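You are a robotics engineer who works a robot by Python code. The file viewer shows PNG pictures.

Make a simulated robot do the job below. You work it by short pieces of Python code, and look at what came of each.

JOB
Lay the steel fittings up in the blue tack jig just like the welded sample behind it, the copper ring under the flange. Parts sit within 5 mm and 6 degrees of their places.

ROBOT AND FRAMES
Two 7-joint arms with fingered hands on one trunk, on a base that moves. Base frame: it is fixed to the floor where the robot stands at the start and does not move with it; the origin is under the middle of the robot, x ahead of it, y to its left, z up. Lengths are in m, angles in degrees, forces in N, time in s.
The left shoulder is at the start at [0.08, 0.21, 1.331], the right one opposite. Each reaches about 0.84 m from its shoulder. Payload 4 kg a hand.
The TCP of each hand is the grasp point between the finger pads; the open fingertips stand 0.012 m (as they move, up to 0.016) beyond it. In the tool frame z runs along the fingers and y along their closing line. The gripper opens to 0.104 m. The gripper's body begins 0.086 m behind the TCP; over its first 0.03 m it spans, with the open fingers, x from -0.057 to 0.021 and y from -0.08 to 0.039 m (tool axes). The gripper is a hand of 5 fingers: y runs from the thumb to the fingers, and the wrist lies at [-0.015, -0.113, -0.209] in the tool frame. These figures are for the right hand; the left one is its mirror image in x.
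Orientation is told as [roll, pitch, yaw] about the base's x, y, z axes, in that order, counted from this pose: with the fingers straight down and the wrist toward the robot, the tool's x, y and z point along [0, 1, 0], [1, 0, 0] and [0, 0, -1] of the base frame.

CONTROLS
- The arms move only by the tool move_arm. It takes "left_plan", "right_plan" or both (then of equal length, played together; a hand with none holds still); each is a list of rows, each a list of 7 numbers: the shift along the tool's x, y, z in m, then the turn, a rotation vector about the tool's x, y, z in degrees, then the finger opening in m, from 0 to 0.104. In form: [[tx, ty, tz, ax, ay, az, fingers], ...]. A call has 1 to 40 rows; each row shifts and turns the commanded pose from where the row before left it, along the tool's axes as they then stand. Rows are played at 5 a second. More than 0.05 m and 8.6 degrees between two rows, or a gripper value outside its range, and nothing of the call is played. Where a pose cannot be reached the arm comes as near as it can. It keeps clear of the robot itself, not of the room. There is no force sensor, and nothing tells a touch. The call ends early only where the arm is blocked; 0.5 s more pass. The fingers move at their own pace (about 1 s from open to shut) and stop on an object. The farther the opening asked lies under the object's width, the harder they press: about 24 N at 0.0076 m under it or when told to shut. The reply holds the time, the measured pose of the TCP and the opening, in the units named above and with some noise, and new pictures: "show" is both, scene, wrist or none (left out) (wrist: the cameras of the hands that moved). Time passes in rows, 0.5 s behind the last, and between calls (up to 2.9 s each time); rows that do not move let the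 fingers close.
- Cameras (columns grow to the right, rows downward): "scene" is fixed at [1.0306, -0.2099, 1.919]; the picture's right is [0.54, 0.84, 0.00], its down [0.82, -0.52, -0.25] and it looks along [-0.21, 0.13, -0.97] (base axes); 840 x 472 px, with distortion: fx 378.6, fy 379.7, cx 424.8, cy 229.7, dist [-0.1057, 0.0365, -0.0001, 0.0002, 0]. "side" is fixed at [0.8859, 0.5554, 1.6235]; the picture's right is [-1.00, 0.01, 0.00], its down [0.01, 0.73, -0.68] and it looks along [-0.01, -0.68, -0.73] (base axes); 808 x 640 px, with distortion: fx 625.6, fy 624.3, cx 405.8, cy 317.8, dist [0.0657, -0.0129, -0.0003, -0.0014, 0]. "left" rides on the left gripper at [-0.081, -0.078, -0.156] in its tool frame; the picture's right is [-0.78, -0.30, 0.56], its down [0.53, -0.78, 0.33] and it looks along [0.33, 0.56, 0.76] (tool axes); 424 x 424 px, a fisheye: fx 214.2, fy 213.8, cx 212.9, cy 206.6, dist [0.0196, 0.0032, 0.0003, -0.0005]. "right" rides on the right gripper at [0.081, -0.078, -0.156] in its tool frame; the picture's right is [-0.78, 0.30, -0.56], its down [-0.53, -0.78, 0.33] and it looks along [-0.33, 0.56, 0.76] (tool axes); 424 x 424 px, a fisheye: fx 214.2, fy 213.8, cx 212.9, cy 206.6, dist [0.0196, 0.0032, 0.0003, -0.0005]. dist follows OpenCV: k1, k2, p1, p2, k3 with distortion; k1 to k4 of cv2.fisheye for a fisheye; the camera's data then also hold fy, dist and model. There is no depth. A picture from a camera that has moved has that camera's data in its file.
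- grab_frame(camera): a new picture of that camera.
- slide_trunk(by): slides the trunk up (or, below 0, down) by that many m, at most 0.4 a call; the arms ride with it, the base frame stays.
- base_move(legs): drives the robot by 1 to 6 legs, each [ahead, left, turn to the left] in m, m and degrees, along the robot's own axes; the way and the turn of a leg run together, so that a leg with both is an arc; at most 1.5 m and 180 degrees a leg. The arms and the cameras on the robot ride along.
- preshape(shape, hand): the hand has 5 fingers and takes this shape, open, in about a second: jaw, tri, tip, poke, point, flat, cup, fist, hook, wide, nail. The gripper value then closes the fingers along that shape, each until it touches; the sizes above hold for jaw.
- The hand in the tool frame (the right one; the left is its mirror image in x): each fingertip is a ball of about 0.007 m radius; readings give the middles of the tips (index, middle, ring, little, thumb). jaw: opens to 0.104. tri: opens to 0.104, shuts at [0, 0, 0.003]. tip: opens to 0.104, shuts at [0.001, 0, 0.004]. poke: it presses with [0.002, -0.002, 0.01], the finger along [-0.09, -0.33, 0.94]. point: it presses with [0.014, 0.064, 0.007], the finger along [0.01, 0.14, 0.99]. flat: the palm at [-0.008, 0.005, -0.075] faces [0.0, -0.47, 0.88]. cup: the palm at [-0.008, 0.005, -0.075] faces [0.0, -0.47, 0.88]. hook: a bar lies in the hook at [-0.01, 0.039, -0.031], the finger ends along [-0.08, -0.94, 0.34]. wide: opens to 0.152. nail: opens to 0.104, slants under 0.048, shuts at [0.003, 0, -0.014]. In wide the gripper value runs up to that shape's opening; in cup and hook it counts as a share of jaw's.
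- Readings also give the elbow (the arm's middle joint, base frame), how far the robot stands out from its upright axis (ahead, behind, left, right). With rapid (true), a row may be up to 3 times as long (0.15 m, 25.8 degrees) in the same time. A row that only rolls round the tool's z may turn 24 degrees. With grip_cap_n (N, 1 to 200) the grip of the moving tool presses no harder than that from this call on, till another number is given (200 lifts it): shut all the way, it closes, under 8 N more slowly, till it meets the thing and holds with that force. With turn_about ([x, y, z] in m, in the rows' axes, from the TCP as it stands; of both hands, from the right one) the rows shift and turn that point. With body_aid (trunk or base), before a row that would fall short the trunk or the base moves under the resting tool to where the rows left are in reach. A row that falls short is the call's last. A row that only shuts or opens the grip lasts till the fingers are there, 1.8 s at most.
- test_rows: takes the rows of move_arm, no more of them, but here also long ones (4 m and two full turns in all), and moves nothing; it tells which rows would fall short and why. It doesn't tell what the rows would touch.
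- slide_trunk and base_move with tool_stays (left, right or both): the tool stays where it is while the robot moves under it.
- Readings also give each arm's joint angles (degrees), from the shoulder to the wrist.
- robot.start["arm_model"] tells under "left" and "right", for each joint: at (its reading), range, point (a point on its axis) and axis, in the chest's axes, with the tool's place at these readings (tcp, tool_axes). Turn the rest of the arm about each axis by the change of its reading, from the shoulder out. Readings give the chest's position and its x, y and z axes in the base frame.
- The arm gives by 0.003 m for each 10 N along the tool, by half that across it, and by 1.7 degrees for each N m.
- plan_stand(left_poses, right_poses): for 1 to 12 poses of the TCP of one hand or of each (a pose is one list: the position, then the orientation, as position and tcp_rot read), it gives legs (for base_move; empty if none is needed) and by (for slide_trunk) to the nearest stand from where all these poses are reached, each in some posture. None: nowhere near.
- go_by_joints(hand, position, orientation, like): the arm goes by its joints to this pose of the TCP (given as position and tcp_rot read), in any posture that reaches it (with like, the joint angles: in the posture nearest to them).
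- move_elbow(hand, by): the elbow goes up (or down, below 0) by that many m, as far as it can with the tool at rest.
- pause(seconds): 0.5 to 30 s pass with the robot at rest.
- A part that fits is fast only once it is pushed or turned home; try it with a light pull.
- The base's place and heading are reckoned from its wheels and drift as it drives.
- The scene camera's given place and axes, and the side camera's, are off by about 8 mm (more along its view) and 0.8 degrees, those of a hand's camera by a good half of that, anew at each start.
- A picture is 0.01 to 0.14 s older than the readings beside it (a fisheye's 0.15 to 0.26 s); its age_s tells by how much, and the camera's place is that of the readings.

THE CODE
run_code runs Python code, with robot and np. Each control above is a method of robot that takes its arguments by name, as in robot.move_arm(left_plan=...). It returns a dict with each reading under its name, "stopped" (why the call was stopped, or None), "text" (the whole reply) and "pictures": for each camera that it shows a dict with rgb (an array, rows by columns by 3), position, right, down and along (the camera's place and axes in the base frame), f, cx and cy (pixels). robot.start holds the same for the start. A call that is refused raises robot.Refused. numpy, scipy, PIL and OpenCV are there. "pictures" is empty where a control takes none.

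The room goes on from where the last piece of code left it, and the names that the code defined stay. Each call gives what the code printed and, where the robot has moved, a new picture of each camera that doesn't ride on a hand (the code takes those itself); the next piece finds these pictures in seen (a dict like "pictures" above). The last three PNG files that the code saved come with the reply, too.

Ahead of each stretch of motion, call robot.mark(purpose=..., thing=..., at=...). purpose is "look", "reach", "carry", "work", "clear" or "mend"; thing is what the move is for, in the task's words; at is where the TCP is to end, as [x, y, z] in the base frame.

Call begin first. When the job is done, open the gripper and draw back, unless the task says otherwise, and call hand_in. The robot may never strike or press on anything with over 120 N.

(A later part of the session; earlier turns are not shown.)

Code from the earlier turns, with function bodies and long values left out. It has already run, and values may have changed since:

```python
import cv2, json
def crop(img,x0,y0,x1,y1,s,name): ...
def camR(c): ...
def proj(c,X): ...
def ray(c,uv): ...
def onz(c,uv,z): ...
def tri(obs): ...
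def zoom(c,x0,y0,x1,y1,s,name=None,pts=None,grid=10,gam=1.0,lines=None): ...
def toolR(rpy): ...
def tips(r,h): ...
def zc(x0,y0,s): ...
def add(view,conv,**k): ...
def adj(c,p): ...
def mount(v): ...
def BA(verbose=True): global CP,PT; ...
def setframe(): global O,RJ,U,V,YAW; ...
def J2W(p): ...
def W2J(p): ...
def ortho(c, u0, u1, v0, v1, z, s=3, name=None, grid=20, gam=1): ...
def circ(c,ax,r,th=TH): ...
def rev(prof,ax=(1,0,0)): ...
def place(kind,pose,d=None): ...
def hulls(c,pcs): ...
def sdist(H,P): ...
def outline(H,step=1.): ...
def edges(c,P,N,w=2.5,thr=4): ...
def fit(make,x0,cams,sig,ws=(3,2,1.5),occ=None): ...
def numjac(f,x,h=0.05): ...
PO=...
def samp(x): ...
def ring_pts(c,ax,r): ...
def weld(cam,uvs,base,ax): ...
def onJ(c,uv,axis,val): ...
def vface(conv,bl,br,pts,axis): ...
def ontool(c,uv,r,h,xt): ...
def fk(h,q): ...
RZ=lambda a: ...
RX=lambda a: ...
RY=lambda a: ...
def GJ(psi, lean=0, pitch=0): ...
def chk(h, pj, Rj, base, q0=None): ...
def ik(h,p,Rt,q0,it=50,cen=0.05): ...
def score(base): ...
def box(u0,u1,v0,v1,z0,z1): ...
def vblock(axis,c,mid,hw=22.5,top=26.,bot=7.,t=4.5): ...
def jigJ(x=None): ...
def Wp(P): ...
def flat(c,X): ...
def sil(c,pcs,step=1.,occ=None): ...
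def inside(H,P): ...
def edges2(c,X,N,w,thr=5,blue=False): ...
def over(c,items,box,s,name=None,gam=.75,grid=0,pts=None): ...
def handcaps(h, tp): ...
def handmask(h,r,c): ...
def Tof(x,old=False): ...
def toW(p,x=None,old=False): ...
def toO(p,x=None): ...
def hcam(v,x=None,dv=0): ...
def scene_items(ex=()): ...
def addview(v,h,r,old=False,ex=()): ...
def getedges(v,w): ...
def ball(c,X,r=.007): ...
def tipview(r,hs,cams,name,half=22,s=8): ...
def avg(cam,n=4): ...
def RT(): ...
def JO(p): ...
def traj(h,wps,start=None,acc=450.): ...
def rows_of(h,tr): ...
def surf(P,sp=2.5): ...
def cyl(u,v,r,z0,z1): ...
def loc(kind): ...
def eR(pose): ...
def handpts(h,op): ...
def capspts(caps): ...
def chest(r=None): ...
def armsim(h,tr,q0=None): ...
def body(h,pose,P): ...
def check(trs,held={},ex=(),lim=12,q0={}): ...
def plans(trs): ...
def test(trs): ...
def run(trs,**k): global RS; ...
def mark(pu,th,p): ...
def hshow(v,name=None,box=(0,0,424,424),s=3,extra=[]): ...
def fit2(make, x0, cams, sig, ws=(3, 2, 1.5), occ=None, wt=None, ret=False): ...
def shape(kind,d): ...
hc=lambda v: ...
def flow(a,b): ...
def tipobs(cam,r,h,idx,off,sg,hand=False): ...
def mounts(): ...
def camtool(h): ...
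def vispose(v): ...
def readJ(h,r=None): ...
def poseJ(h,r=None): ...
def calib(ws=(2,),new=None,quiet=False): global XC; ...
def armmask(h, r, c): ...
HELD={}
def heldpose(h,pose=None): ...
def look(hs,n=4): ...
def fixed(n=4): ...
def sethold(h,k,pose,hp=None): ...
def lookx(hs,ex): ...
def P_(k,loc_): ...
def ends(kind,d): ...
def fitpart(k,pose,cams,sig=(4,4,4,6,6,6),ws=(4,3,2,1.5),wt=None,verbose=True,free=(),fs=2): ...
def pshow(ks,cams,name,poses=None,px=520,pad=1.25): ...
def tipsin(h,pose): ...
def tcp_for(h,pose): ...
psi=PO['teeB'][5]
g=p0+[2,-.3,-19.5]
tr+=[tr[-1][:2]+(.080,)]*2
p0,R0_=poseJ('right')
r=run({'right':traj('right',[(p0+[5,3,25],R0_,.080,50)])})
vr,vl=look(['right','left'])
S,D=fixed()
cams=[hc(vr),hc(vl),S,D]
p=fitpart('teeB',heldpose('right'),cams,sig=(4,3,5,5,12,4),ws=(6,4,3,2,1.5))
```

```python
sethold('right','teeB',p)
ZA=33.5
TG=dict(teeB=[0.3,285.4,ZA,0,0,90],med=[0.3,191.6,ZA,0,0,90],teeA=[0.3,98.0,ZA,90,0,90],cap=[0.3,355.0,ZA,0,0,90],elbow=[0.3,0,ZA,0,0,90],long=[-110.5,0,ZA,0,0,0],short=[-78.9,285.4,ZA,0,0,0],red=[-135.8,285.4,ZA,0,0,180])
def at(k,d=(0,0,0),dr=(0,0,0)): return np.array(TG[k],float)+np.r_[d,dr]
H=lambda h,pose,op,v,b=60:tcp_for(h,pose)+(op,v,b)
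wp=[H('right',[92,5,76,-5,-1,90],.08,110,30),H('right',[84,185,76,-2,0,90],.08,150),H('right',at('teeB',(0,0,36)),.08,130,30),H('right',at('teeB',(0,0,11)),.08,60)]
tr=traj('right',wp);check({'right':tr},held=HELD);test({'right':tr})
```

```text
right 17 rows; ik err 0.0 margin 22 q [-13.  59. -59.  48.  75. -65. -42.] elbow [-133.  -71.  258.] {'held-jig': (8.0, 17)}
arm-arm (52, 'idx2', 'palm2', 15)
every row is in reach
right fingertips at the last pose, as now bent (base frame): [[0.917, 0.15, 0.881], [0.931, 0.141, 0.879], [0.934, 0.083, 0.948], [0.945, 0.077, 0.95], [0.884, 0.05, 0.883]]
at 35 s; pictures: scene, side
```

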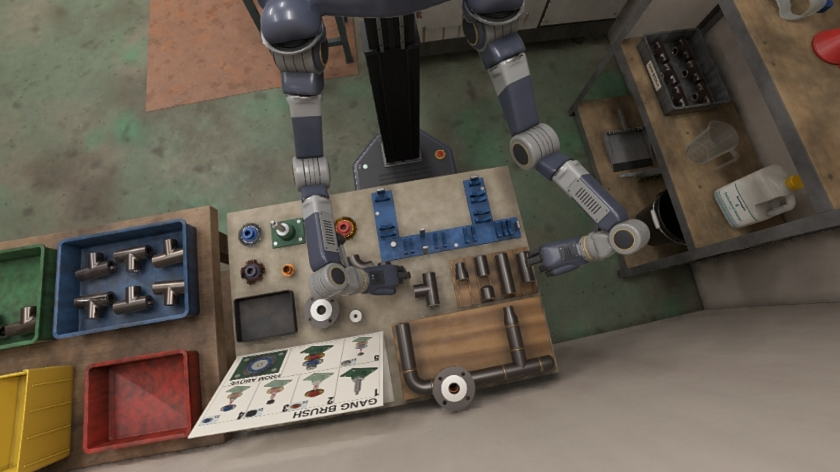

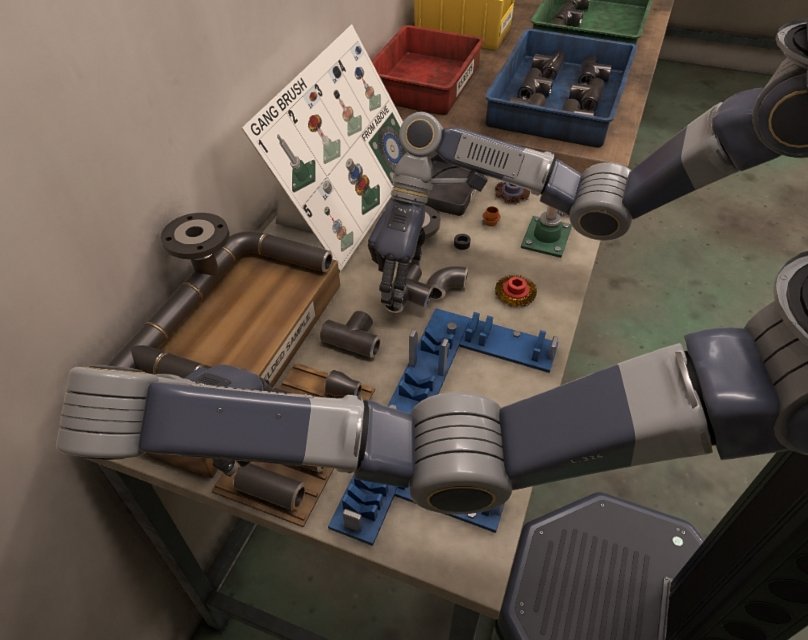

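```python
mark('carry','steel tee',tcp_for('right',TG['teeB'])[0])
r=run({'right':tr});print(r['right_fingertips'])
def see(hs=('right','left')):
    global S,D,cams,VV
    VV=look(list(hs));S,D=fixed();cams=[hc(v) for v in VV]+[S,D]
see()
p=fitpart('teeB',heldpose('right'),cams,sig=(4,3,4,4,10,4),ws=(5,4,3,2,1.5));pshow(['teeB'],cams,'a.png',{'teeB':p},px=600,pad=1.6);tipsin('right',p);print(poseJ('right')[0],heldpose('right').round(1))
```

```text
right at [ -2.8 284.9  57.7] err [-1.7  1.2  0.7] [ 0.1 -0.1 -0.2] open 0.0871 q [-23.3, 49.8, -25.7, 50.1, 49.6, -76.3, -46.5]
[[0.0083, 0.0521, 0.0035], [-0.0089, 0.0501, 0.0044], [-0.0249, -0.0041, -0.0657], [-0.0366, -0.0047, -0.0702], [0.0005, -0.052, 0.0034]]
T [-0.52 -5.13 -1.16] +- [0.26 0.27 0.77] [-0.   -0.   -0.05] scale 0.0032 L [-0.2 -0.3 -3.7] [0.41 0.31 0.03] R [-0.3 -0.1 -6.6] [ 0.46 -0.56 -0.07]
 view right n 606 res 0.2 dv [-0.2  0.   0.2  0.2 -0.2 -0.6]
 view left n 737 res 0.2 dv [-0.3  0.4 -0.3  0.3  0.4  0.4]
teeB [ -2.6 282.7  48.6 -10.5   0.1  87.2] rot [ -0.4 -10.3  -2.6]  sd [0.5 0.4 1.7 3.  2.6 0.6] res 0.33
  tip in part [52.4  9.8  7. ]
  tip in part [51.1 -6.5  1.1]
  tip in part [-51.2  -2.6   6.6]
[ -2.56060772 283.56196494  57.50255362] [ -1.1 285.2  45.   -0.1  -0.   89.8]
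at 39 s; pictures: scene, side, a.png
```

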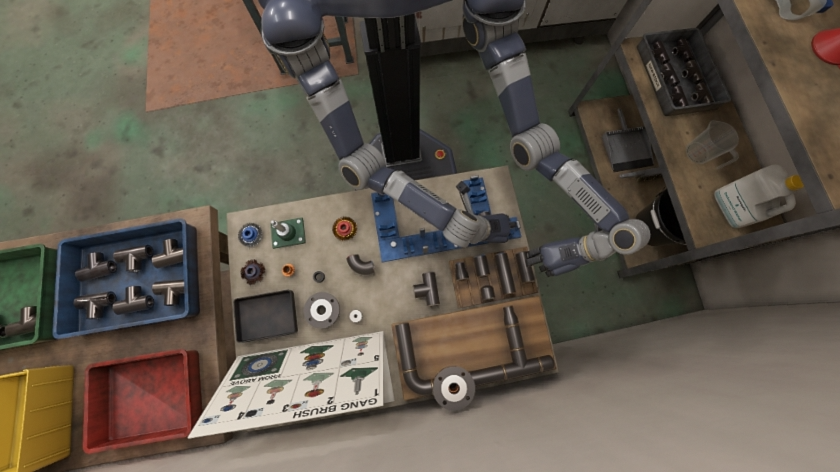

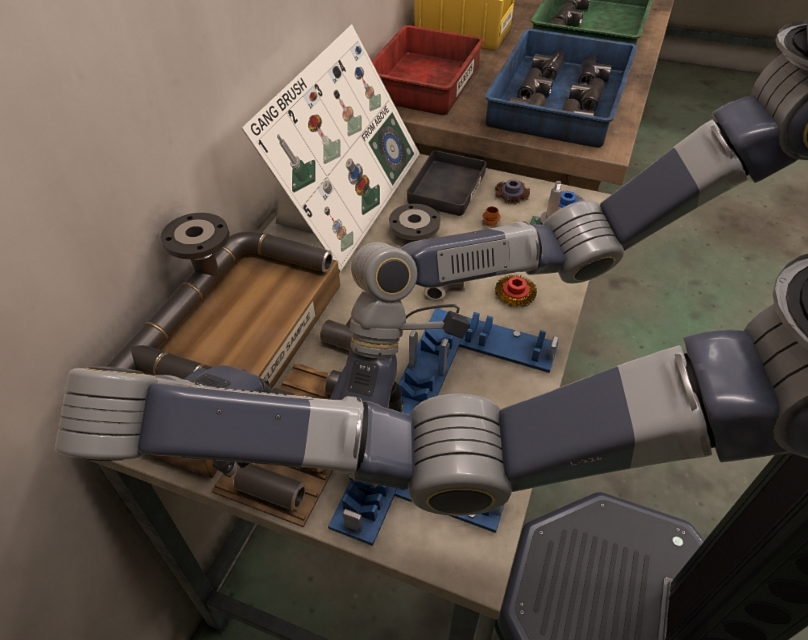

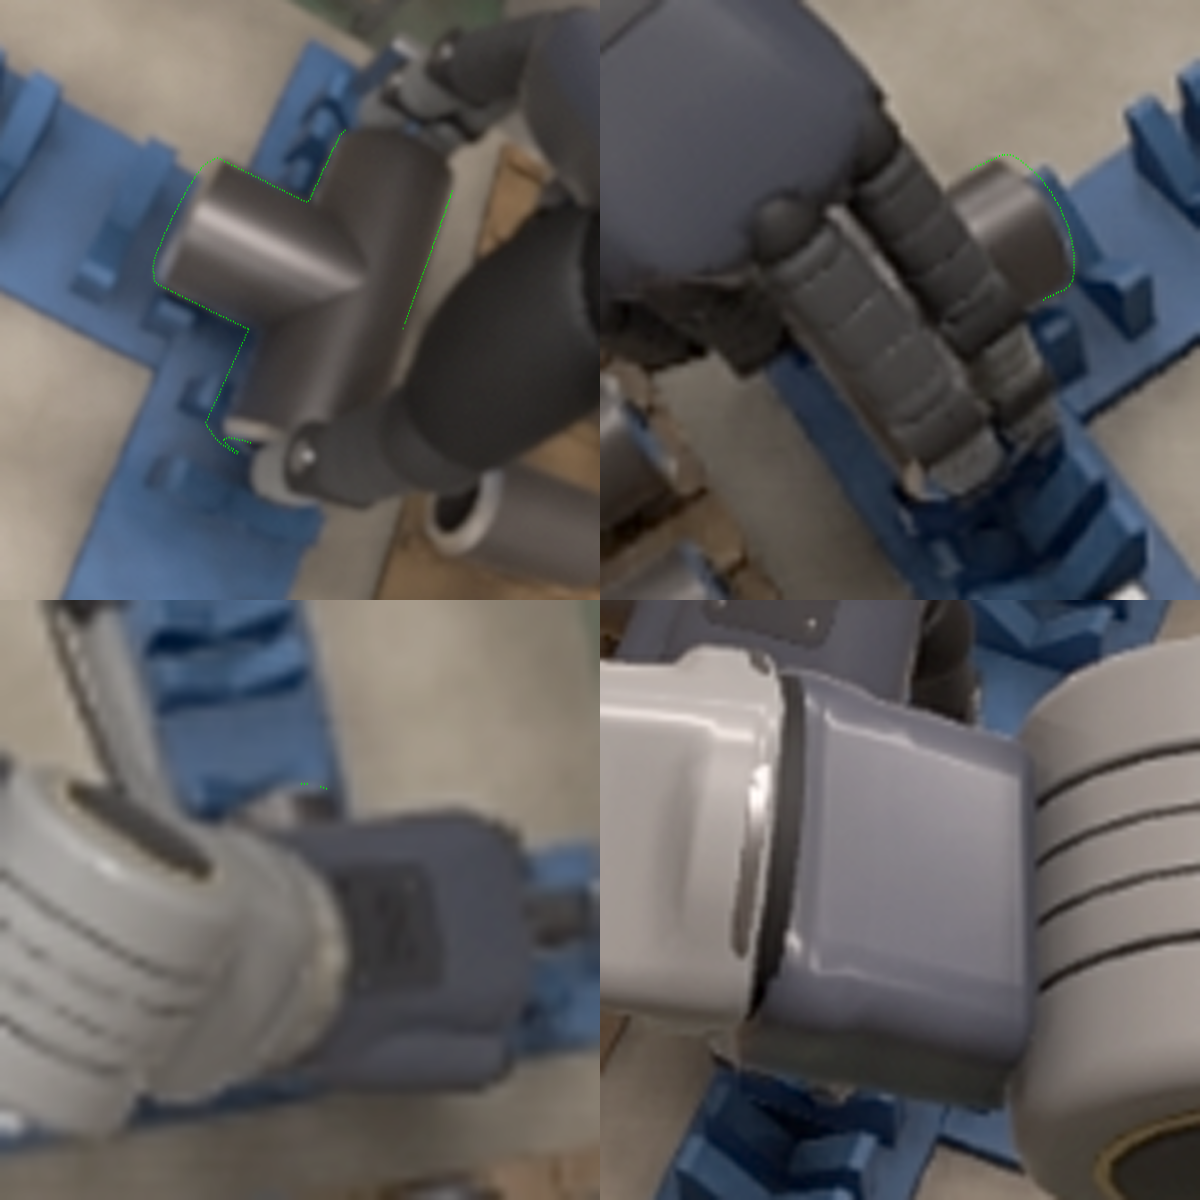

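```python
_e2=edges2
def edges2(c,X,N,w,thr=5,blue=False):
    if thr!=5: return _e2(c,X,N,w,thr)
    P=proj(c,X);rgb=c['rgb'].astype(np.float32);im=np.dstack([rgb.mean(2)*1.6,(rgb[...,2]-rgb[...,0])*1.5,rgb[...,2]-rgb[...,0]])
    t=np.arange(-w,w+.01,.125);q=P[:,None]+t[None,:,None]*N[:,None]
    smp=lambda q:cv2.remap(im,q[...,0].astype(np.float32),q[...,1].astype(np.float32),cv2.INTER_CUBIC)
    g=(smp(q+.6*N[:,None])-smp(q-.6*N[:,None]))[...,:2];m=np.linalg.norm(g,axis=2)
    pk=np.zeros_like(m,bool);pk[:,1:-1]=(m[:,1:-1]>=m[:,:-2])&(m[:,1:-1]>=m[:,2:])
    pk&=(smp(q-2*N[:,None])[...,2]<7)&(smp(q-3.5*N[:,None])[...,2]<7)
    i=(m*pk*np.exp(-(t/w/1.2)**2)).argmax(1);mm=(m*pk)[np.arange(len(P)),i];ok=mm>thr
    return X[ok],N[ok],(P+t[i][:,None]*N)[ok],np.clip(mm[ok]/40,.15,1)
for roll in(-8,-16):
    p=fitpart('teeB',[0.5,285.2,45.5,roll,0,90],cams[:3],sig=(3,2,1.5,2,8,3),ws=(4,3,2,1.5));tipsin('right',p)
pshow(['teeB'],cams[:2],'a.png',{'teeB':p},px=800,pad=1.3)
```

```text
teeB [  0.  285.1  46.4  -7.1  -0.2  90.7] rot [0.2 0.9 0.7]  sd [0.5 0.5 1.1 1.6 2.  0.7] res 0.28
  tip in part [50.7  9.4  8.3]
  tip in part [48.3 -7.1  3.3]
  tip in part [-53.5   3.2   9.9]
teeB [ -0.2 285.2  46.9  -8.4  -0.5  90.8] rot [0.4 7.6 0.8]  sd [0.4 0.5 1.1 1.7 1.9 0.8] res 0.31
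  tip in part [50.6  9.   7.7]
  tip in part [48.1 -7.3  2.4]
  tip in part [-53.6   3.    9.7]
at 39 s; pictures: a.png
```

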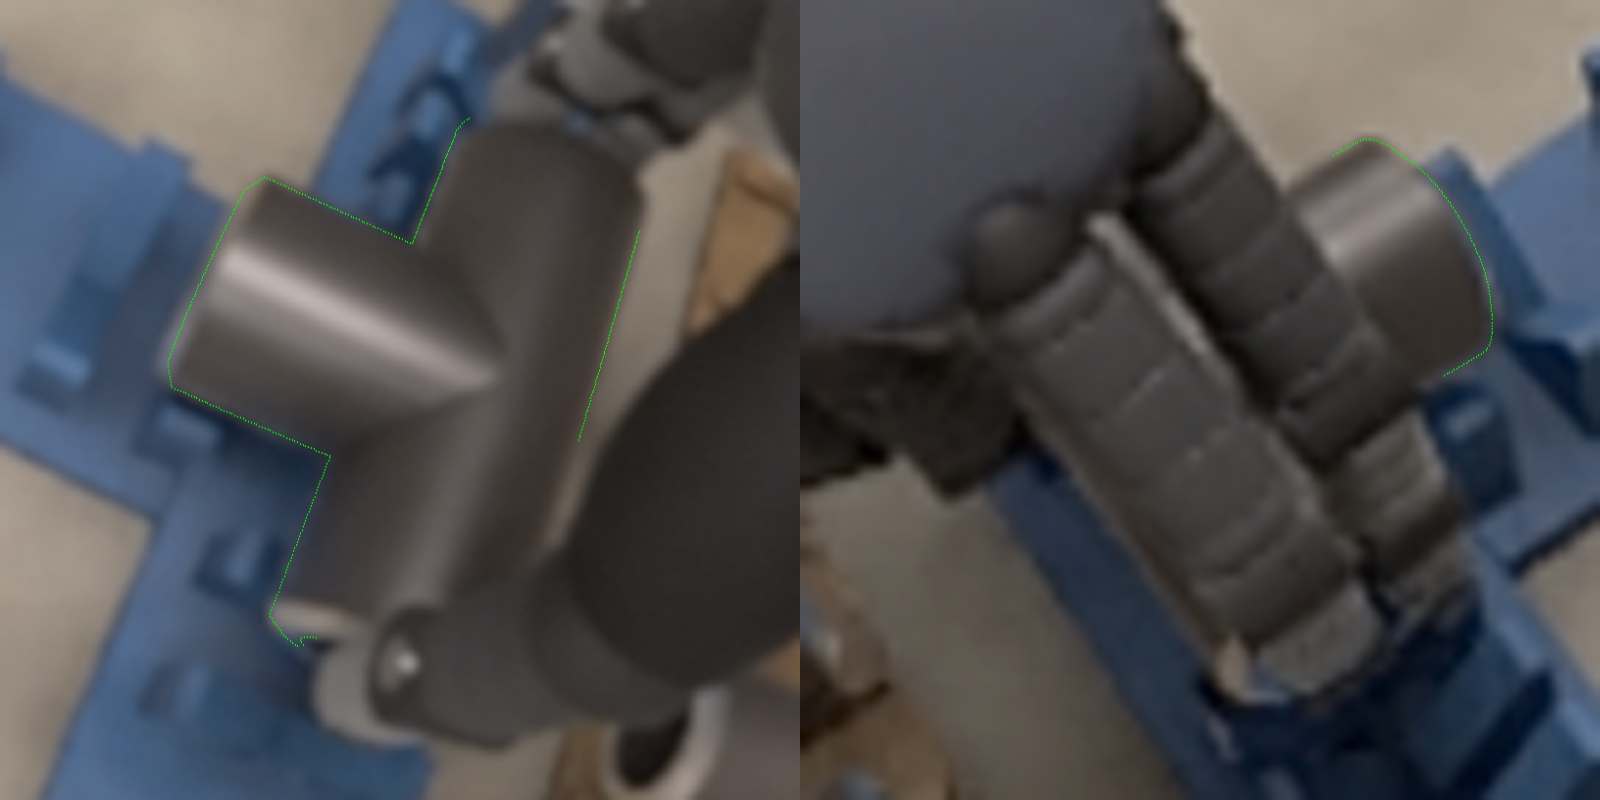

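```python
p0,R0_=poseJ('right');g=p0+[0.6,0.3,-13.3]
tr=traj('right',[(g,R0_,.080,30)])
mark('carry','steel tee',g);r=run({'right':tr})
see();p=fitpart('teeB',TG['teeB'],cams[:3],sig=(3,2,2,2,6,3),ws=(4,3,2,1.5));tipsin('right',p);pshow(['teeB'],cams[:2],'a.png',{'teeB':p},px=700,pad=1.3);print(poseJ('right')[0])
```

```text
right at [ -1.3 284.6  47.8] err [0.7 0.7 3.6] [0.3 0.1 0.1] open 0.087 q [-23.5, 49.4, -25.5, 48.4, 49.9, -74.8, -48.1]
T [-0.68 -5.05 -1.26] +- [0.25 0.26 0.77] [ 0.01 -0.03 -0.06] scale 0.0041 L [ 0.1 -0.1 -4.1] [0.41 0.34 0.04] R [-0.3 -0.1 -6.8] [ 0.47 -0.56 -0.04]
 view right n 564 res 0.28 dv [ 1.   1.1 -1.1  0.2 -0.1  0.5]
 view left n 732 res 0.2 dv [ 0.  -0.1 -0.3 -0.1  0.1  0.5]
teeB [  0.3 286.6  34.8  -3.1  -0.4  90.5] rot [ 0.4 -3.1  0.5]  sd [0.5 0.5 1.2 1.7 2.  0.6] res 0.33
  tip in part [50.7  9.8  8.3]
  tip in part [47.2 -7.2  5.4]
  tip in part [-54.6   3.   11.1]
[ -1.68642191 283.86570861  47.47535086]
at 40 s; pictures: scene, side, a.png
```

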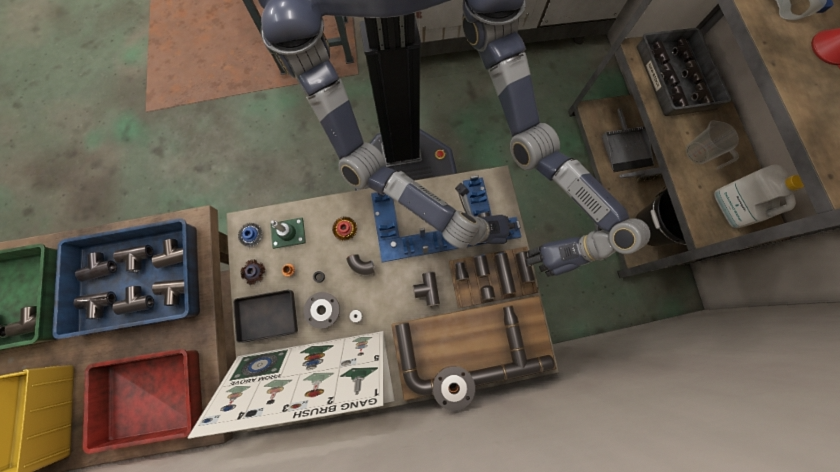

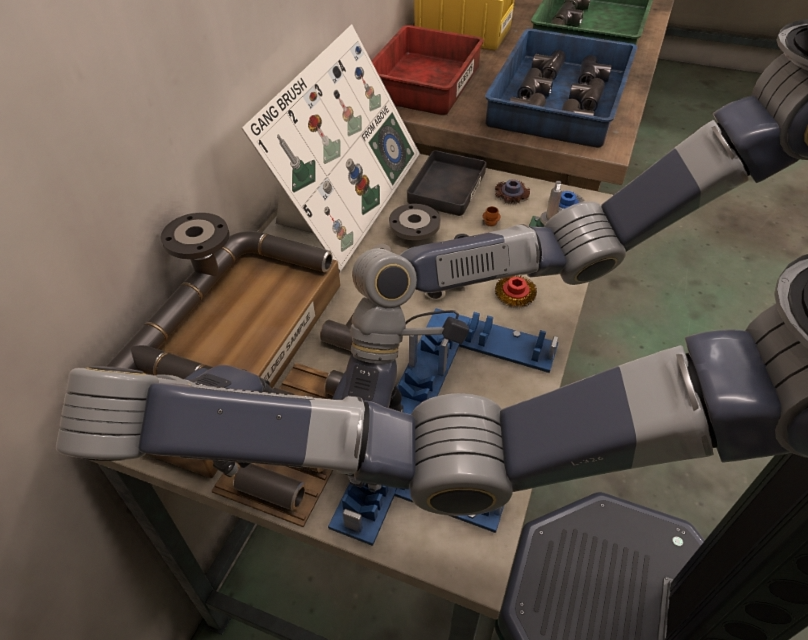

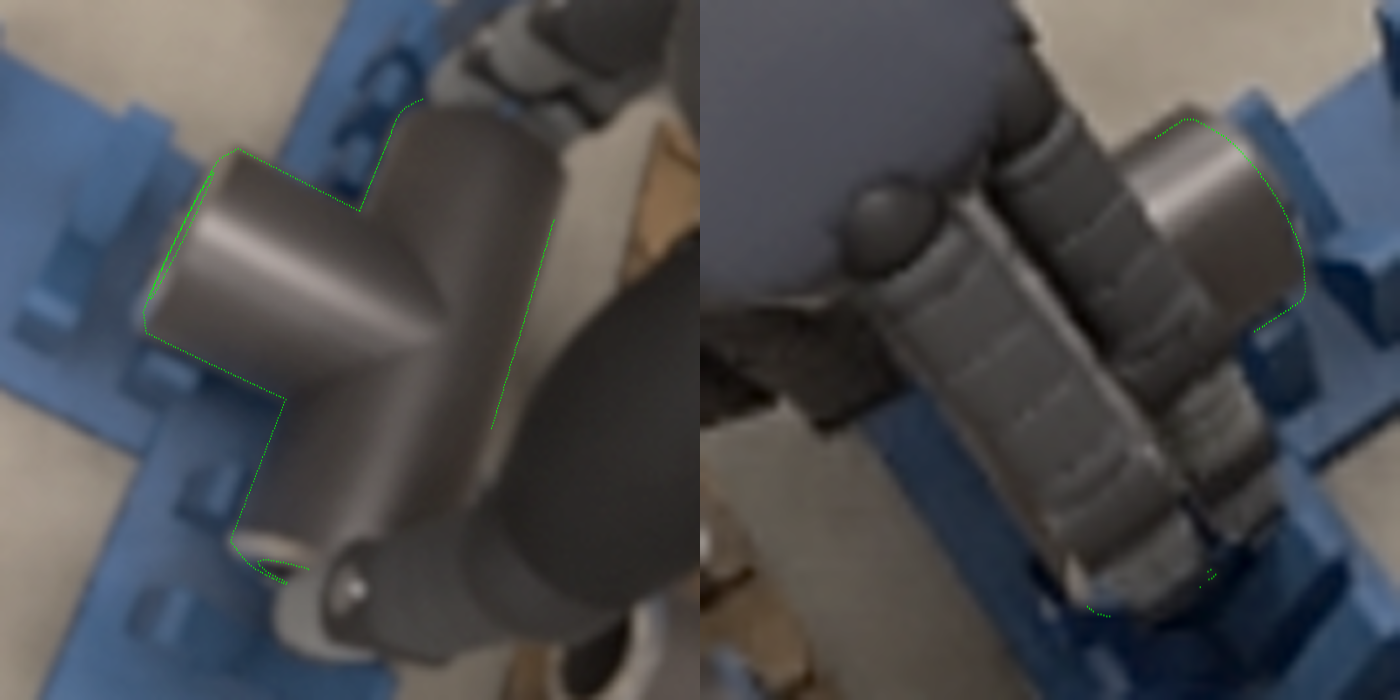

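```python
p0,R0_=poseJ('right');PO['teeB']=list(TG['teeB']);HELD.clear()
a=p0+[0,2.2,2.5]
tr=[(p0,R0_,.08),(p0+[0,1,2.5],R0_,.104),(a,R0_,.104)]+traj('right',[(a+[0,0,30],GJ(90),.104,80,15),(a+[20,-50,75],GJ(75),.09,150)],start=(a,R0_,.104))[1:]
mark('clear','steel tee',tr[-1][0]);r=run({'right':tr})
VV=lookx(['right','left'],['teeB']);S,D=fixed();cams=[hc(v) for v in VV]+[S,D]
p=fitpart('teeB',TG['teeB'],cams,sig=(3,3,3,3,4,3),ws=(4,3,2,1.5));pshow(['teeB'],cams,'a.png',{'teeB':p},px=600,pad=1.4)
```

```text
right at [ 18.6 236.2 121.7] err [ 0.3  0.2 -3.3] [-0.1  0.1 -0. ] open 0.093 q [-15.0, 44.5, -27.1, 73.6, 38.8, -81.1, -29.3]
T [-0.6  -5.06 -1.13] +- [0.25 0.25 0.76] [-0.01 -0.01 -0.05] scale 0.0038 L [-0.2 -0.2 -4. ] [0.4  0.32 0.03] R [-0.2 -0.1 -6.8] [ 0.47 -0.55 -0.07]
 view right n 630 res 0.26 dv [-1.3 -0.6  0.2 -0.4  0.9  0.2]
 view left n 880 res 0.21 dv [-0.1  0.2 -0.6  0.1 -0.1  0.1]
teeB [  0.6 285.7  35.3  -1.4  -1.3  90.4] rot [ 1.3 -1.4  0.4]  sd [0.1 0.2 0.3 0.4 0.9 0.2] res 0.24
at 43 s; pictures: scene, side, a.png
```

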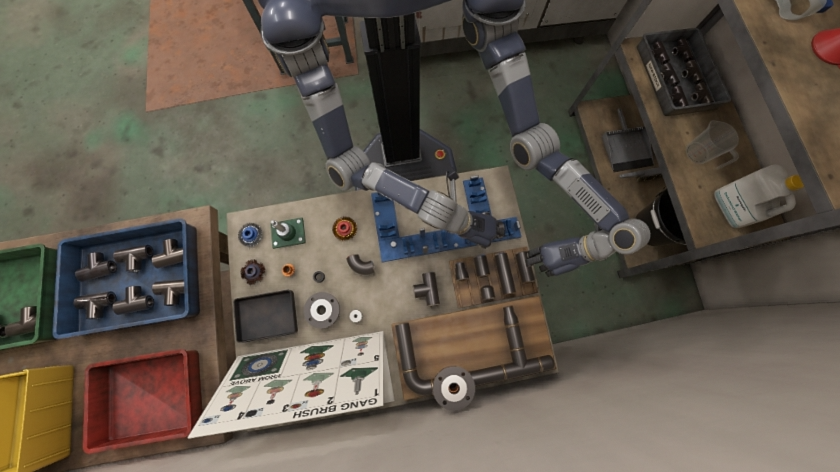

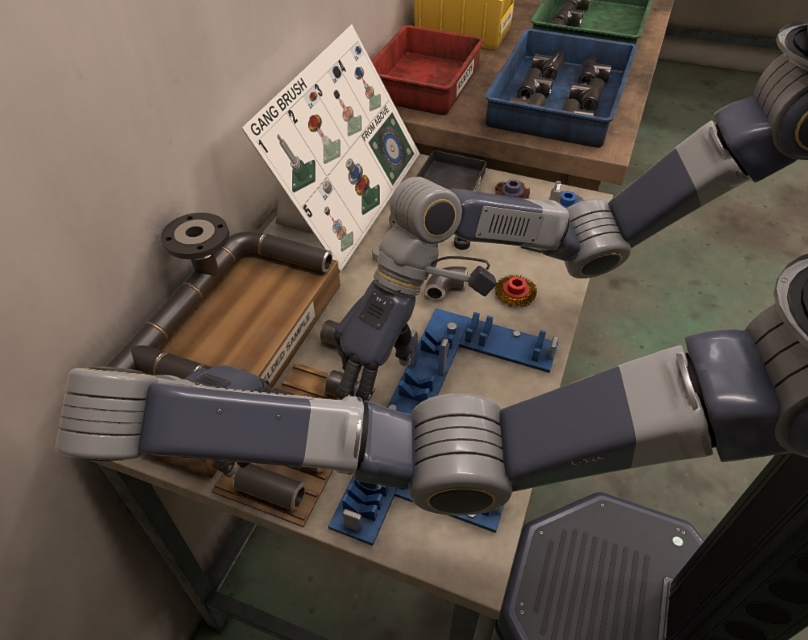

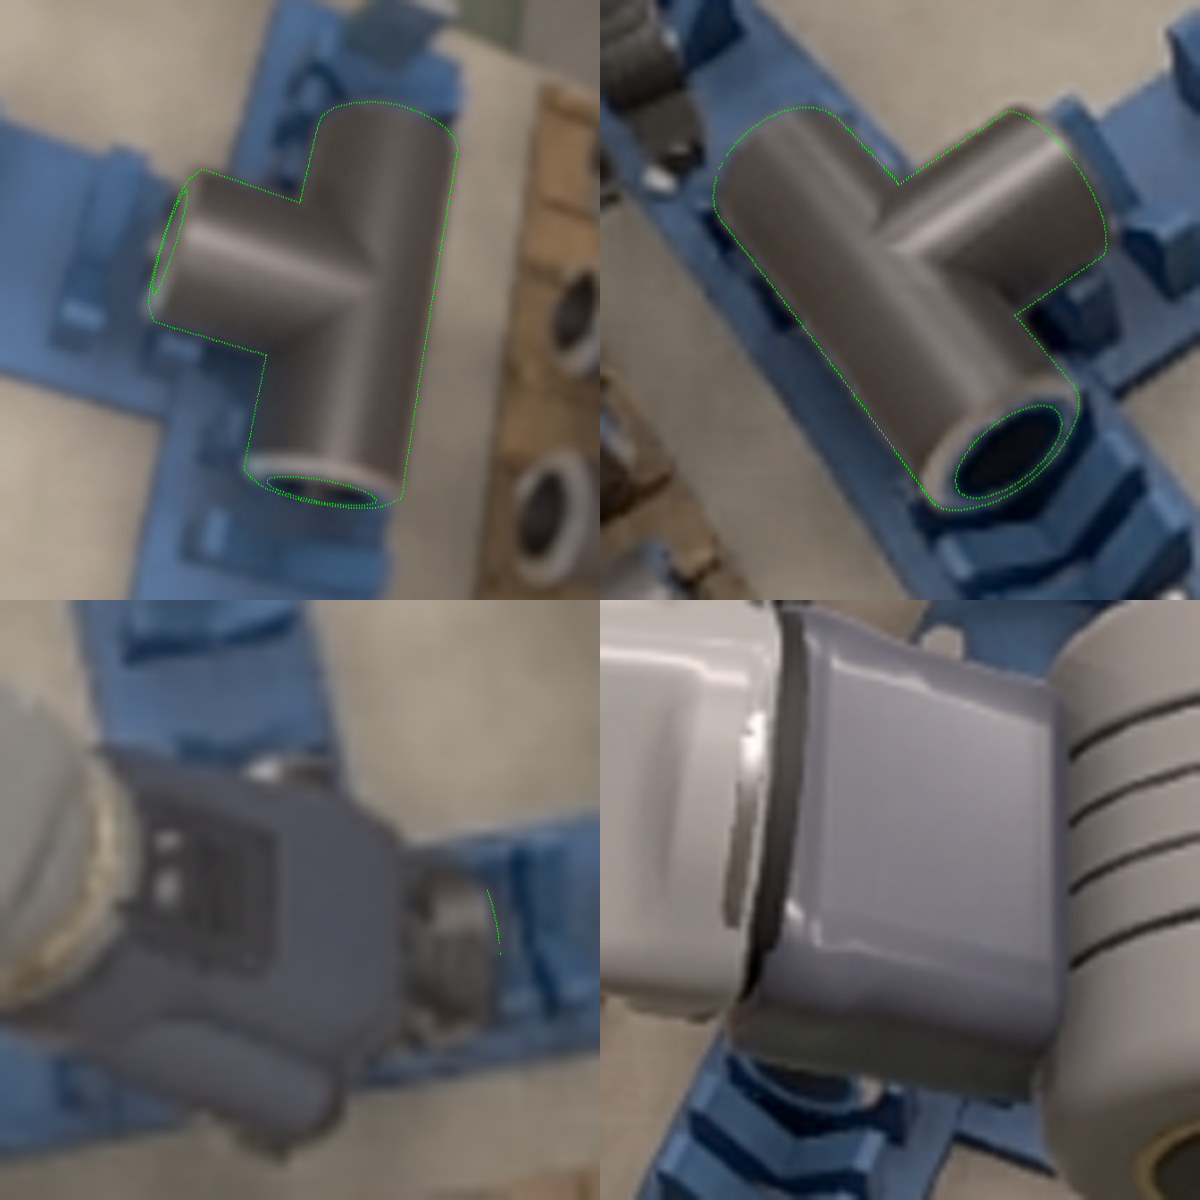

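```python
ZA=34.6
for k in TG:TG[k][2]=ZA
PO['teeB']=[0.5,285.6,ZA,0,0,90.2];PO['teeA']=[136.3,94.9,12.2,0,0,178.1];PO['elbow']=[51.6,-103.4,12.3,0,0,100]
TG['teeA']=[0.3,98,ZA,90,0,-90]
AL=44
def grip_teeA():
    R=GJ(PO['teeA'][5]-180,AL);return P_('teeA',(0,33.5,0))-3.3*R[:,2],R
gA,RA=grip_teeA();print(gA)
trR=traj('right',[(gA+[-10,10,95],GJ(12,28),.06,220),(gA+[0,-6,40],RA,.054,160)])
trL=traj('left',[((124.8,374.2,75),GJ(-90),.052,160),((124.8,374.2,45),GJ(-90),.052,90)])
q=check({'right':trR,'left':trL});test({'right':trR,'left':trL})
def rolled(th,dz=0,dyaw=0,dp=(0,0,0)):
    c=np.array(PO['teeA'][:3]);y=eR(PO['teeA'])[:,1];return np.r_[c-y*18.5*np.radians(th)+[0,0,dz]+dp,th,0,PO['teeA'][5]+dyaw]
sethold('right','teeA',PO['teeA'],(gA,RA));hh=dict(HELD)
wp=[(gA,RA,.05,60,0)]+[H('right',rolled(t),.026,120,8) for t in(15,30,45,60)]+[H('right',rolled(75,8,5),.026,140,20),H('right',rolled(90,60,35,(-30,-15,0)),.026,160),H('right',at('teeA',(15,0,80),(0,0,-8)),.026,160,30),H('right',at('teeA',(0,0,66)),.026,100,10),H('right',at('teeA'),.026,100)]
HELD.clear()
t2=traj('right',wp,start=trR[-1]);check({'right':t2,'left':traj('left',[((174,251,120),GJ(-90),.05,200)],start=((174,251,121),GJ(-90),.05))},held=hh,q0=q)
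for s_ in armsim('right',t2,q['right'])[::3]:print(s_[0].round(),s_[3][3].round())
a=rows_of('right',trR+t2[1::2])[0];print(len(a));print(robot.test_rows(right_plan=a)['text'])
```

```text
[135.1132975   59.12730545  14.57382134]
left 6 rows; ik err 0.0 margin 3 q [  26.   62.  -33.   27.   65.  -93. -103.] elbow [-156.  434.  265.] {'long': (10.9, 'idx1', 6)}
right 14 rows; ik err 0.0 margin 35 q [ 15.  25. -24.  73.  44. -51.  15.] elbow [-276. -145.  144.] {}
arm-arm (75, 'idx3', 'mid3', 2)
every row is in reach
left fingertips at the last pose, as now bent (base frame): [[1.037, 0.103, 0.869], [1.052, 0.096, 0.868], [1.083, 0.128, 0.928], [1.095, 0.125, 0.935], [1.071, 0.165, 0.87]]
right fingertips at the last pose, as now bent (base frame): [[0.995, -0.181, 0.886], [0.99, -0.193, 0.873], [0.915, -0.217, 0.905], [0.909, -0.228, 0.902], [0.898, -0.144, 0.879]]
left 1 rows; ik err 0.0 margin 21 q [ 12.  71. -35.  23.  70. -90. -89.] elbow [-111.  381.  310.] {}
right 39 rows; ik err 0.0 margin 31 q [ 27.  -2. -47. 107.  25. -56. -91.] elbow [-408. -112.  124.] {'table': (2.9, 'mid1', 4), 'held-jig': (1.1, 39), 'jig': (8.5, 'th2', 39)}
arm-arm (18, 'idx2', 'palm', 21)
[ 15.  25. -24.  73.  45. -51.  15.] [-276. -145.  144.]
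[ 14.  24. -25.  68.  47. -46.  10.] [-280. -143.  142.]
[ 11.  26. -28.  71.  31. -49.  22.] [-269. -140.  146.]
[  6.  30. -31.  73.  14. -58.  33.] [-246. -134.  155.]
[ -0.  36. -35.  70.   2. -67.  40.] [-217. -120.  171.]
[ -8.  43. -39.  63.  -6. -76.  43.] [-189.  -94.  192.]
[-17.  49. -41.  53. -11. -82.  42.] [-170.  -59.  215.]
[-19.  49. -44.  54. -17. -84.  33.] [-172.  -50.  214.]
[-14.  41. -46.  71. -23. -82.  15.] [-197.  -77.  187.]
[ -6.  31. -47.  89. -22. -75.  -6.] [-240. -108.  158.]
[  6.  20. -48. 105. -10. -67. -32.] [-294. -132.  136.]
[ 18.  13. -49. 114.  12. -66. -61.] [-335. -139.  128.]
[ 25.   6. -49. 114.  24. -64. -80.] [-373. -129.  123.]
[ 27.  -2. -47. 107.  25. -56. -91.] [-408. -112.  124.]
34
every row is in reach
right fingertips at the last pose, as now bent (base frame): [[0.85, -0.026, 0.889], [0.862, -0.03, 0.902], [0.81, -0.072, 0.955], [0.813, -0.074, 0.967], [0.817, -0.124, 0.895]]
at 43 s; pictures: scene, side
```

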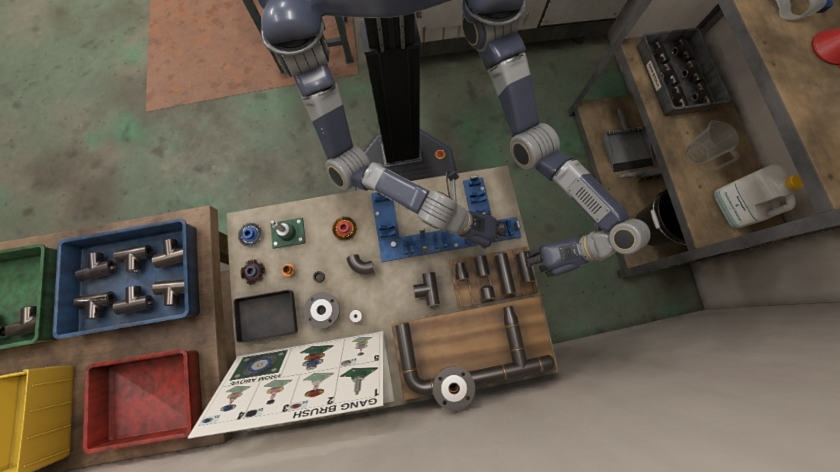

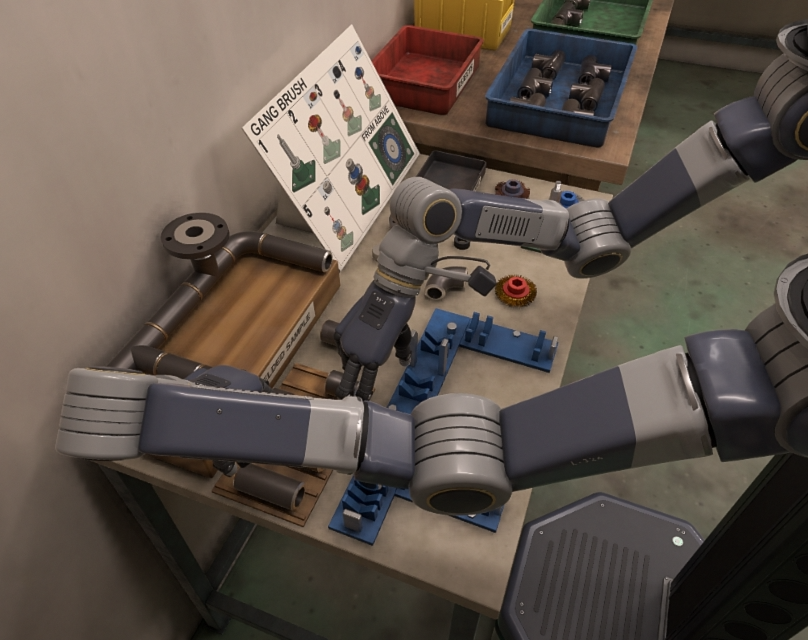

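```python
mark('reach','middle steel pipe',(124.8,374.2,19))
r=run({'right':trR,'left':trL})
see()
p=fitpart('med',PO['med'],cams,sig=(3,3,1,.3,.3,3),ws=(3,2,1.5));tipsin('left',p);pshow(['med'],cams,'a.png',{'med':p},px=500,pad=1.5)
pA=fitpart('teeA',PO['teeA'],cams,sig=(3,3,1,.3,.3,3),ws=(3,2,1.5));tipsin('right',pA)
pB=fitpart('teeB',PO['teeB'],cams,sig=(3,3,3,3,3,3),ws=(3,2,1.5));pshow(['teeB'],cams,'b.png',{'teeB':pB},px=500,pad=1.5)
```

```text
right at [134.9  53.9  55. ] err [-0.2  0.8  0.5] [-0.5 -0.   0.2] open 0.0542 q [-0.1, 23.8, -2.2, 73.5, 38.8, -55.7, 9.4]
left at [125.7 372.1  44.8] err [ 0.9 -2.1 -0.2] [ 0.1  0.1 -0.4] open 0.0519 q [17.0, 60.0, 5.9, 26.5, 29.6, -98.7, -108.5]
T [-0.58 -5.12 -1.39] +- [0.24 0.24 0.65] [-0.03 -0.02 -0.05] scale 0.004 L [-0.2  0.2 -3.8] [0.36 0.3  0.02] R [-0.3 -0.  -6.6] [ 0.49 -0.53 -0.08]
 view right n 830 res 0.37 dv [-0.7  0.7  0.2  0.4  0.9  0.3]
 view left n 1381 res 0.28 dv [-0.5  0.1 -0.3 -1.2 -0.1  0. ]
med [124.9 374.6  17.2   0.    0.   -0.1] rot [ 0.   0.  -0.1]  sd [3.  0.3 0.6 0.3 0.3 0.5] res 0.25
  tip in part [ -8.3 -35.9  23.5]
  tip in part [  9.3 -35.6  24.3]
  tip in part [ 0.5 31.7 24.4]
teeA [136.1  95.2  11.9   0.2  -0.  178.1] rot [-0.2  0.   0. ]  sd [0.2 0.1 0.2 0.3 0.2 0.2] res 0.22
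  tip in part [-33.3  32.4  45.9]
  tip in part [-33.2  45.   33.2]
  tip in part [35.  39.3 39.7]
teeB [  1.  286.5  35.8  -0.4  -0.8  89.9] rot [ 0.8 -0.4 -0.3]  sd [0.1 0.2 0.2 0.3 0.5 0.1] res 0.24
at 46 s; pictures: scene, side, a.png, b.png
```

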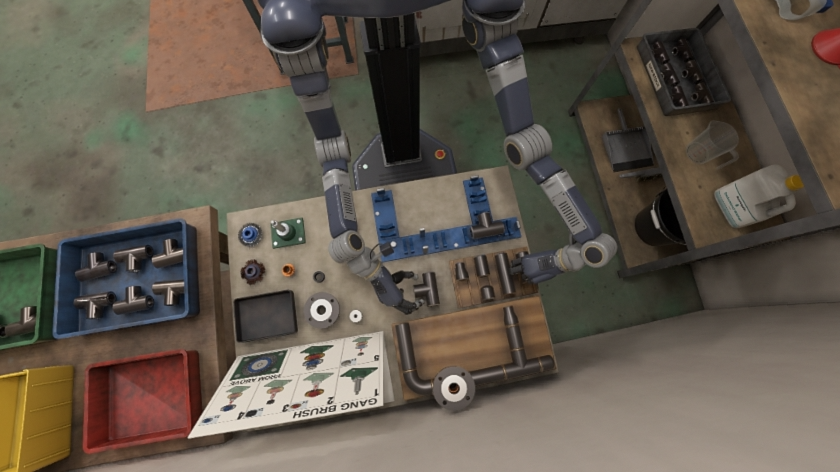

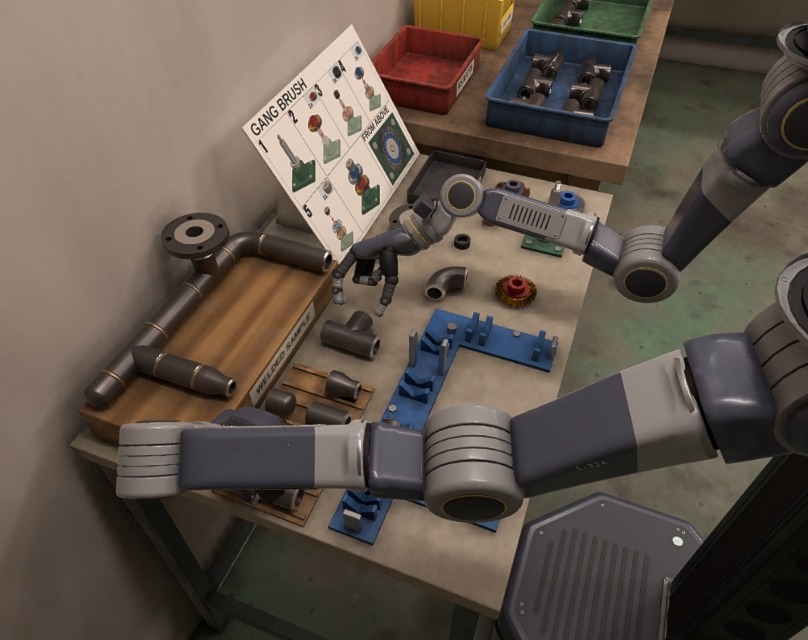

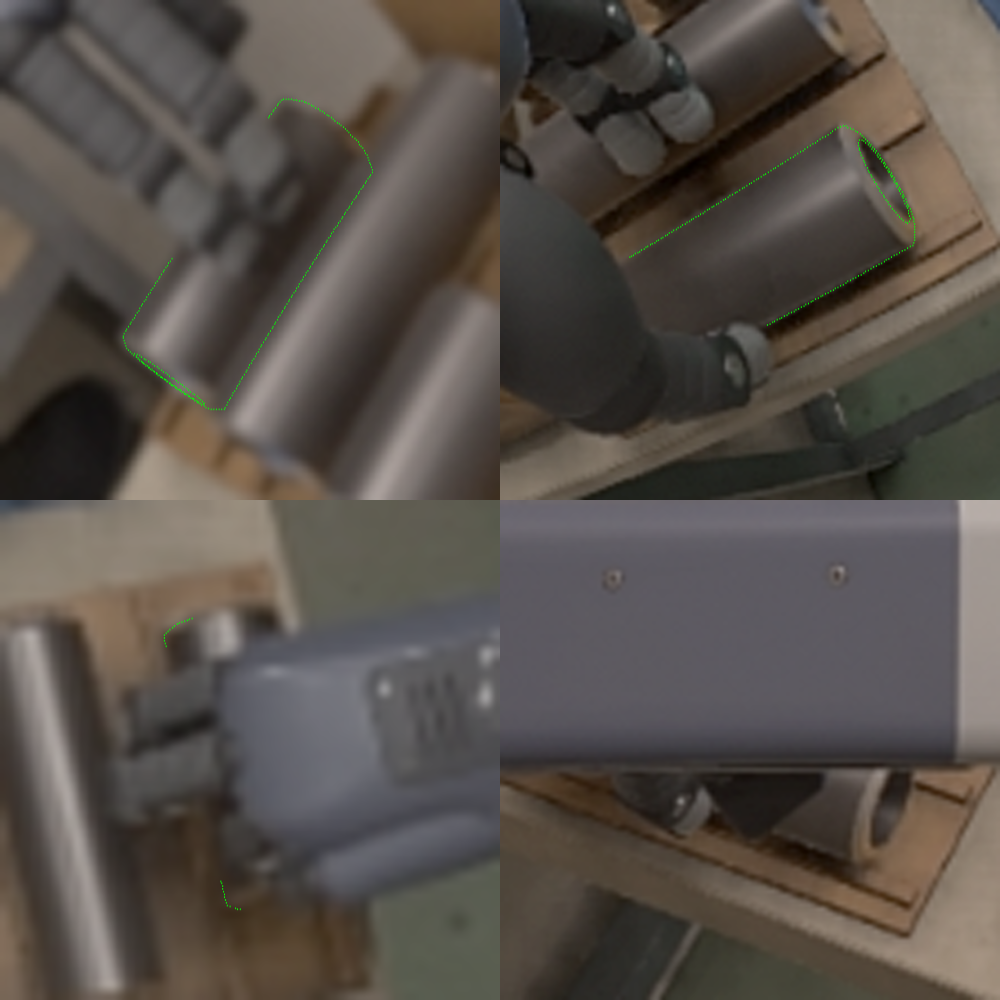

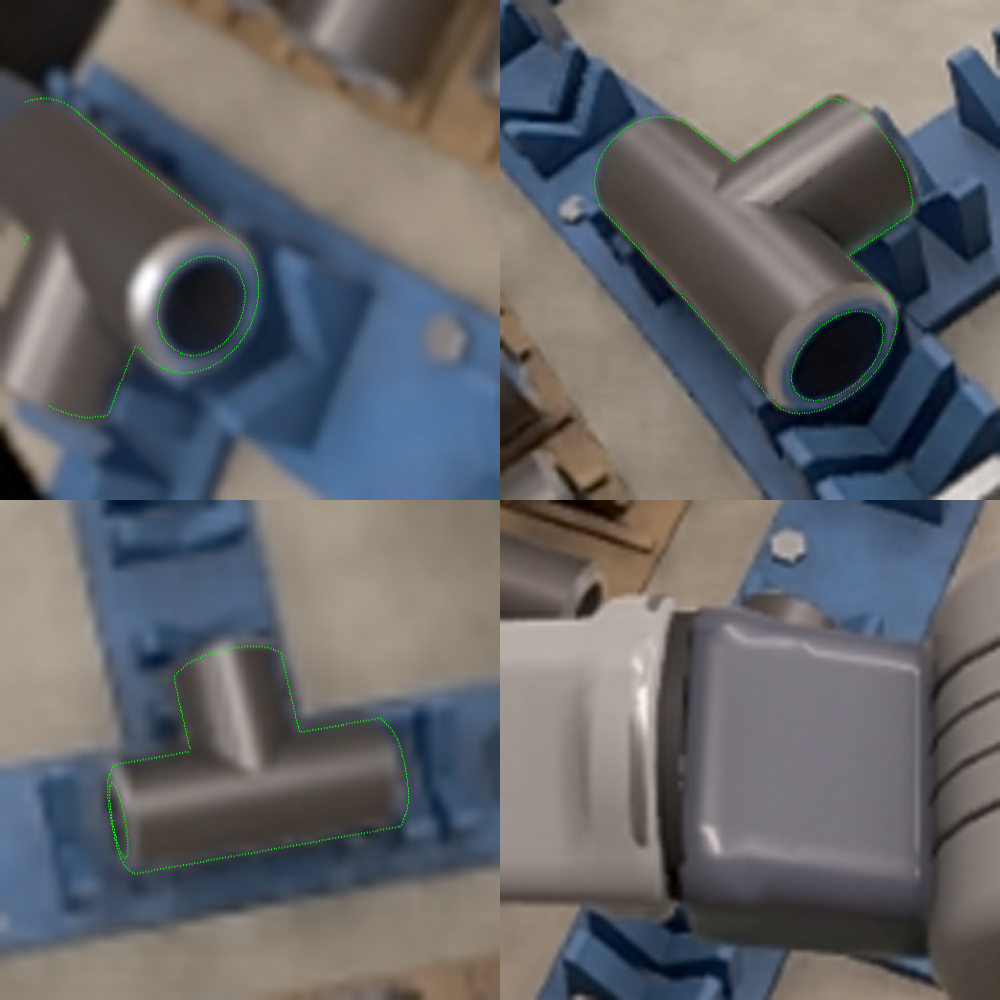

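```python
ZA=35.1
for k in TG:TG[k][2]=ZA
PO['teeB']=[0.7,286.0,ZA,0,0,90.1];PO['med']=[124.8,374.4,16.6,0,0,0]
def pick(h,k,g,R,op,cl,name,lift=28,ex=None):
    p0,R0_=poseJ(h)
    tr=traj(h,[(g+(p0-g)*[0,0,.45],R,op,70,10),(g,R,op,45)]);check({h:tr})
    tr+=[tr[-1][:2]+(cl,)]*2
    mark('reach',name,g);r=run({h:tr});return r
g=np.array([124.8,374.4,19.4])
r=pick('left','med',g,GJ(-90),.047,.026,'middle steel pipe');print(r['left_fingertips'])
see(['left'])
p=fitpart('med',PO['med'],cams,sig=(1,3,1,.3,2,3),ws=(3,2,1.5));tipsin('left',p)
sethold('left','med',PO['med']);p0,R0_=poseJ('left')
if .028<r['left_opening']<.038:
    mark('carry','middle steel pipe',tcp_for('left',TG['med'])[0])
    r=run({'left':traj('left',[(p0+[0,0,30],R0_,.026,70)])});print(r['left_fingertips'])
    see();p=fitpart('med',heldpose('left'),cams,sig=(2,3,3,.3,5,3),ws=(4,3,2,1.5));tipsin('left',p)
pshow(['med'],cams,'a.png',{'med':p},px=500,pad=1.5)
```

```text
left 3 rows; ik err 0.0 margin 17 q [  20.   61.   -5.   20.   40.  -93. -110.] elbow [-146.  398.  257.] {'long': (1.8, 'idx2', 3), 'med': (0.6, 'ring2', 3), 'rack': (6.4, 'mid1', 3), 'table': (11.7, 'idx1', 3)}
arm-arm (248, 'mid3', 'idx1', 0)
left at [124.4 375.1  18.3] err [-0.4  0.7 -1.1] [0.1 0.2 0.1] open 0.031 q [17.7, 60.1, 5.8, 21.3, 29.4, -94.4, -111.1]
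[[-0.0095, 0.0226, 0.0039], [0.0096, 0.0232, 0.0039], [0.0257, -0.0053, -0.0648], [0.0372, -0.0056, -0.0702], [0.001, -0.025, 0.0026]]
T [-0.58 -5.11 -1.4 ] +- [0.24 0.24 0.65] [-0.03 -0.02 -0.04] scale 0.004 L [-0.3  0.3 -3.8] [0.35 0.29 0.03] R [-0.3 -0.  -6.6] [ 0.49 -0.53 -0.08]
 view left n 1243 res 0.26 dv [-0.8  0.5 -0.1 -0.4  0.1 -0.4]
med [124.8 375.8  16.9  -0.    0.5  -0.1] rot [-0.   0.5 -0.1]  sd [1.  0.5 0.9 0.3 1.7 1. ] res 0.14
  tip in part [-10.1 -23.5  -1.2]
  tip in part [  9.  -24.   -1.1]
  tip in part [ 0.2 24.2  0.2]
left at [125.1 375.1  48.4] err [ 1.   0.2 -1.3] [ 0.1  0.1 -0.1] open 0.0307 q [17.4, 60.0, 6.0, 27.2, 29.7, -99.4, -108.0]
[[-0.0095, 0.0226, 0.0039], [0.0092, 0.0224, 0.0035], [0.0257, -0.0053, -0.0648], [0.0372, -0.0056, -0.0702], [0.001, -0.025, 0.0026]]
T [-0.56 -5.19 -1.71] +- [0.24 0.23 0.59] [-0.05 -0.04 -0.03] scale 0.0041 L [-0.2  0.5 -3.4] [0.33 0.29 0.02] R [-0.4  0.1 -6.3] [ 0.51 -0.51 -0.09]
 view right n 790 res 0.39 dv [-1.1  0.5 -0.   0.3  1.3  0.3]
 view left n 1235 res 0.26 dv [ 1.  -0.7  0.2 -0.1 -0.4  0.5]
med [125.2 376.1  46.6   0.1   0.2  -0.1] rot [-0.   0.1 -0.1]  sd [2.  0.3 0.4 0.3 0.7 0.5] res 0.12
  tip in part [-10.1 -22.8  -0.8]
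  tip in part [  8.6 -22.5  -0.4]
  tip in part [ 0.2 24.9  0.6]
at 51 s; pictures: scene, side, a.png
```

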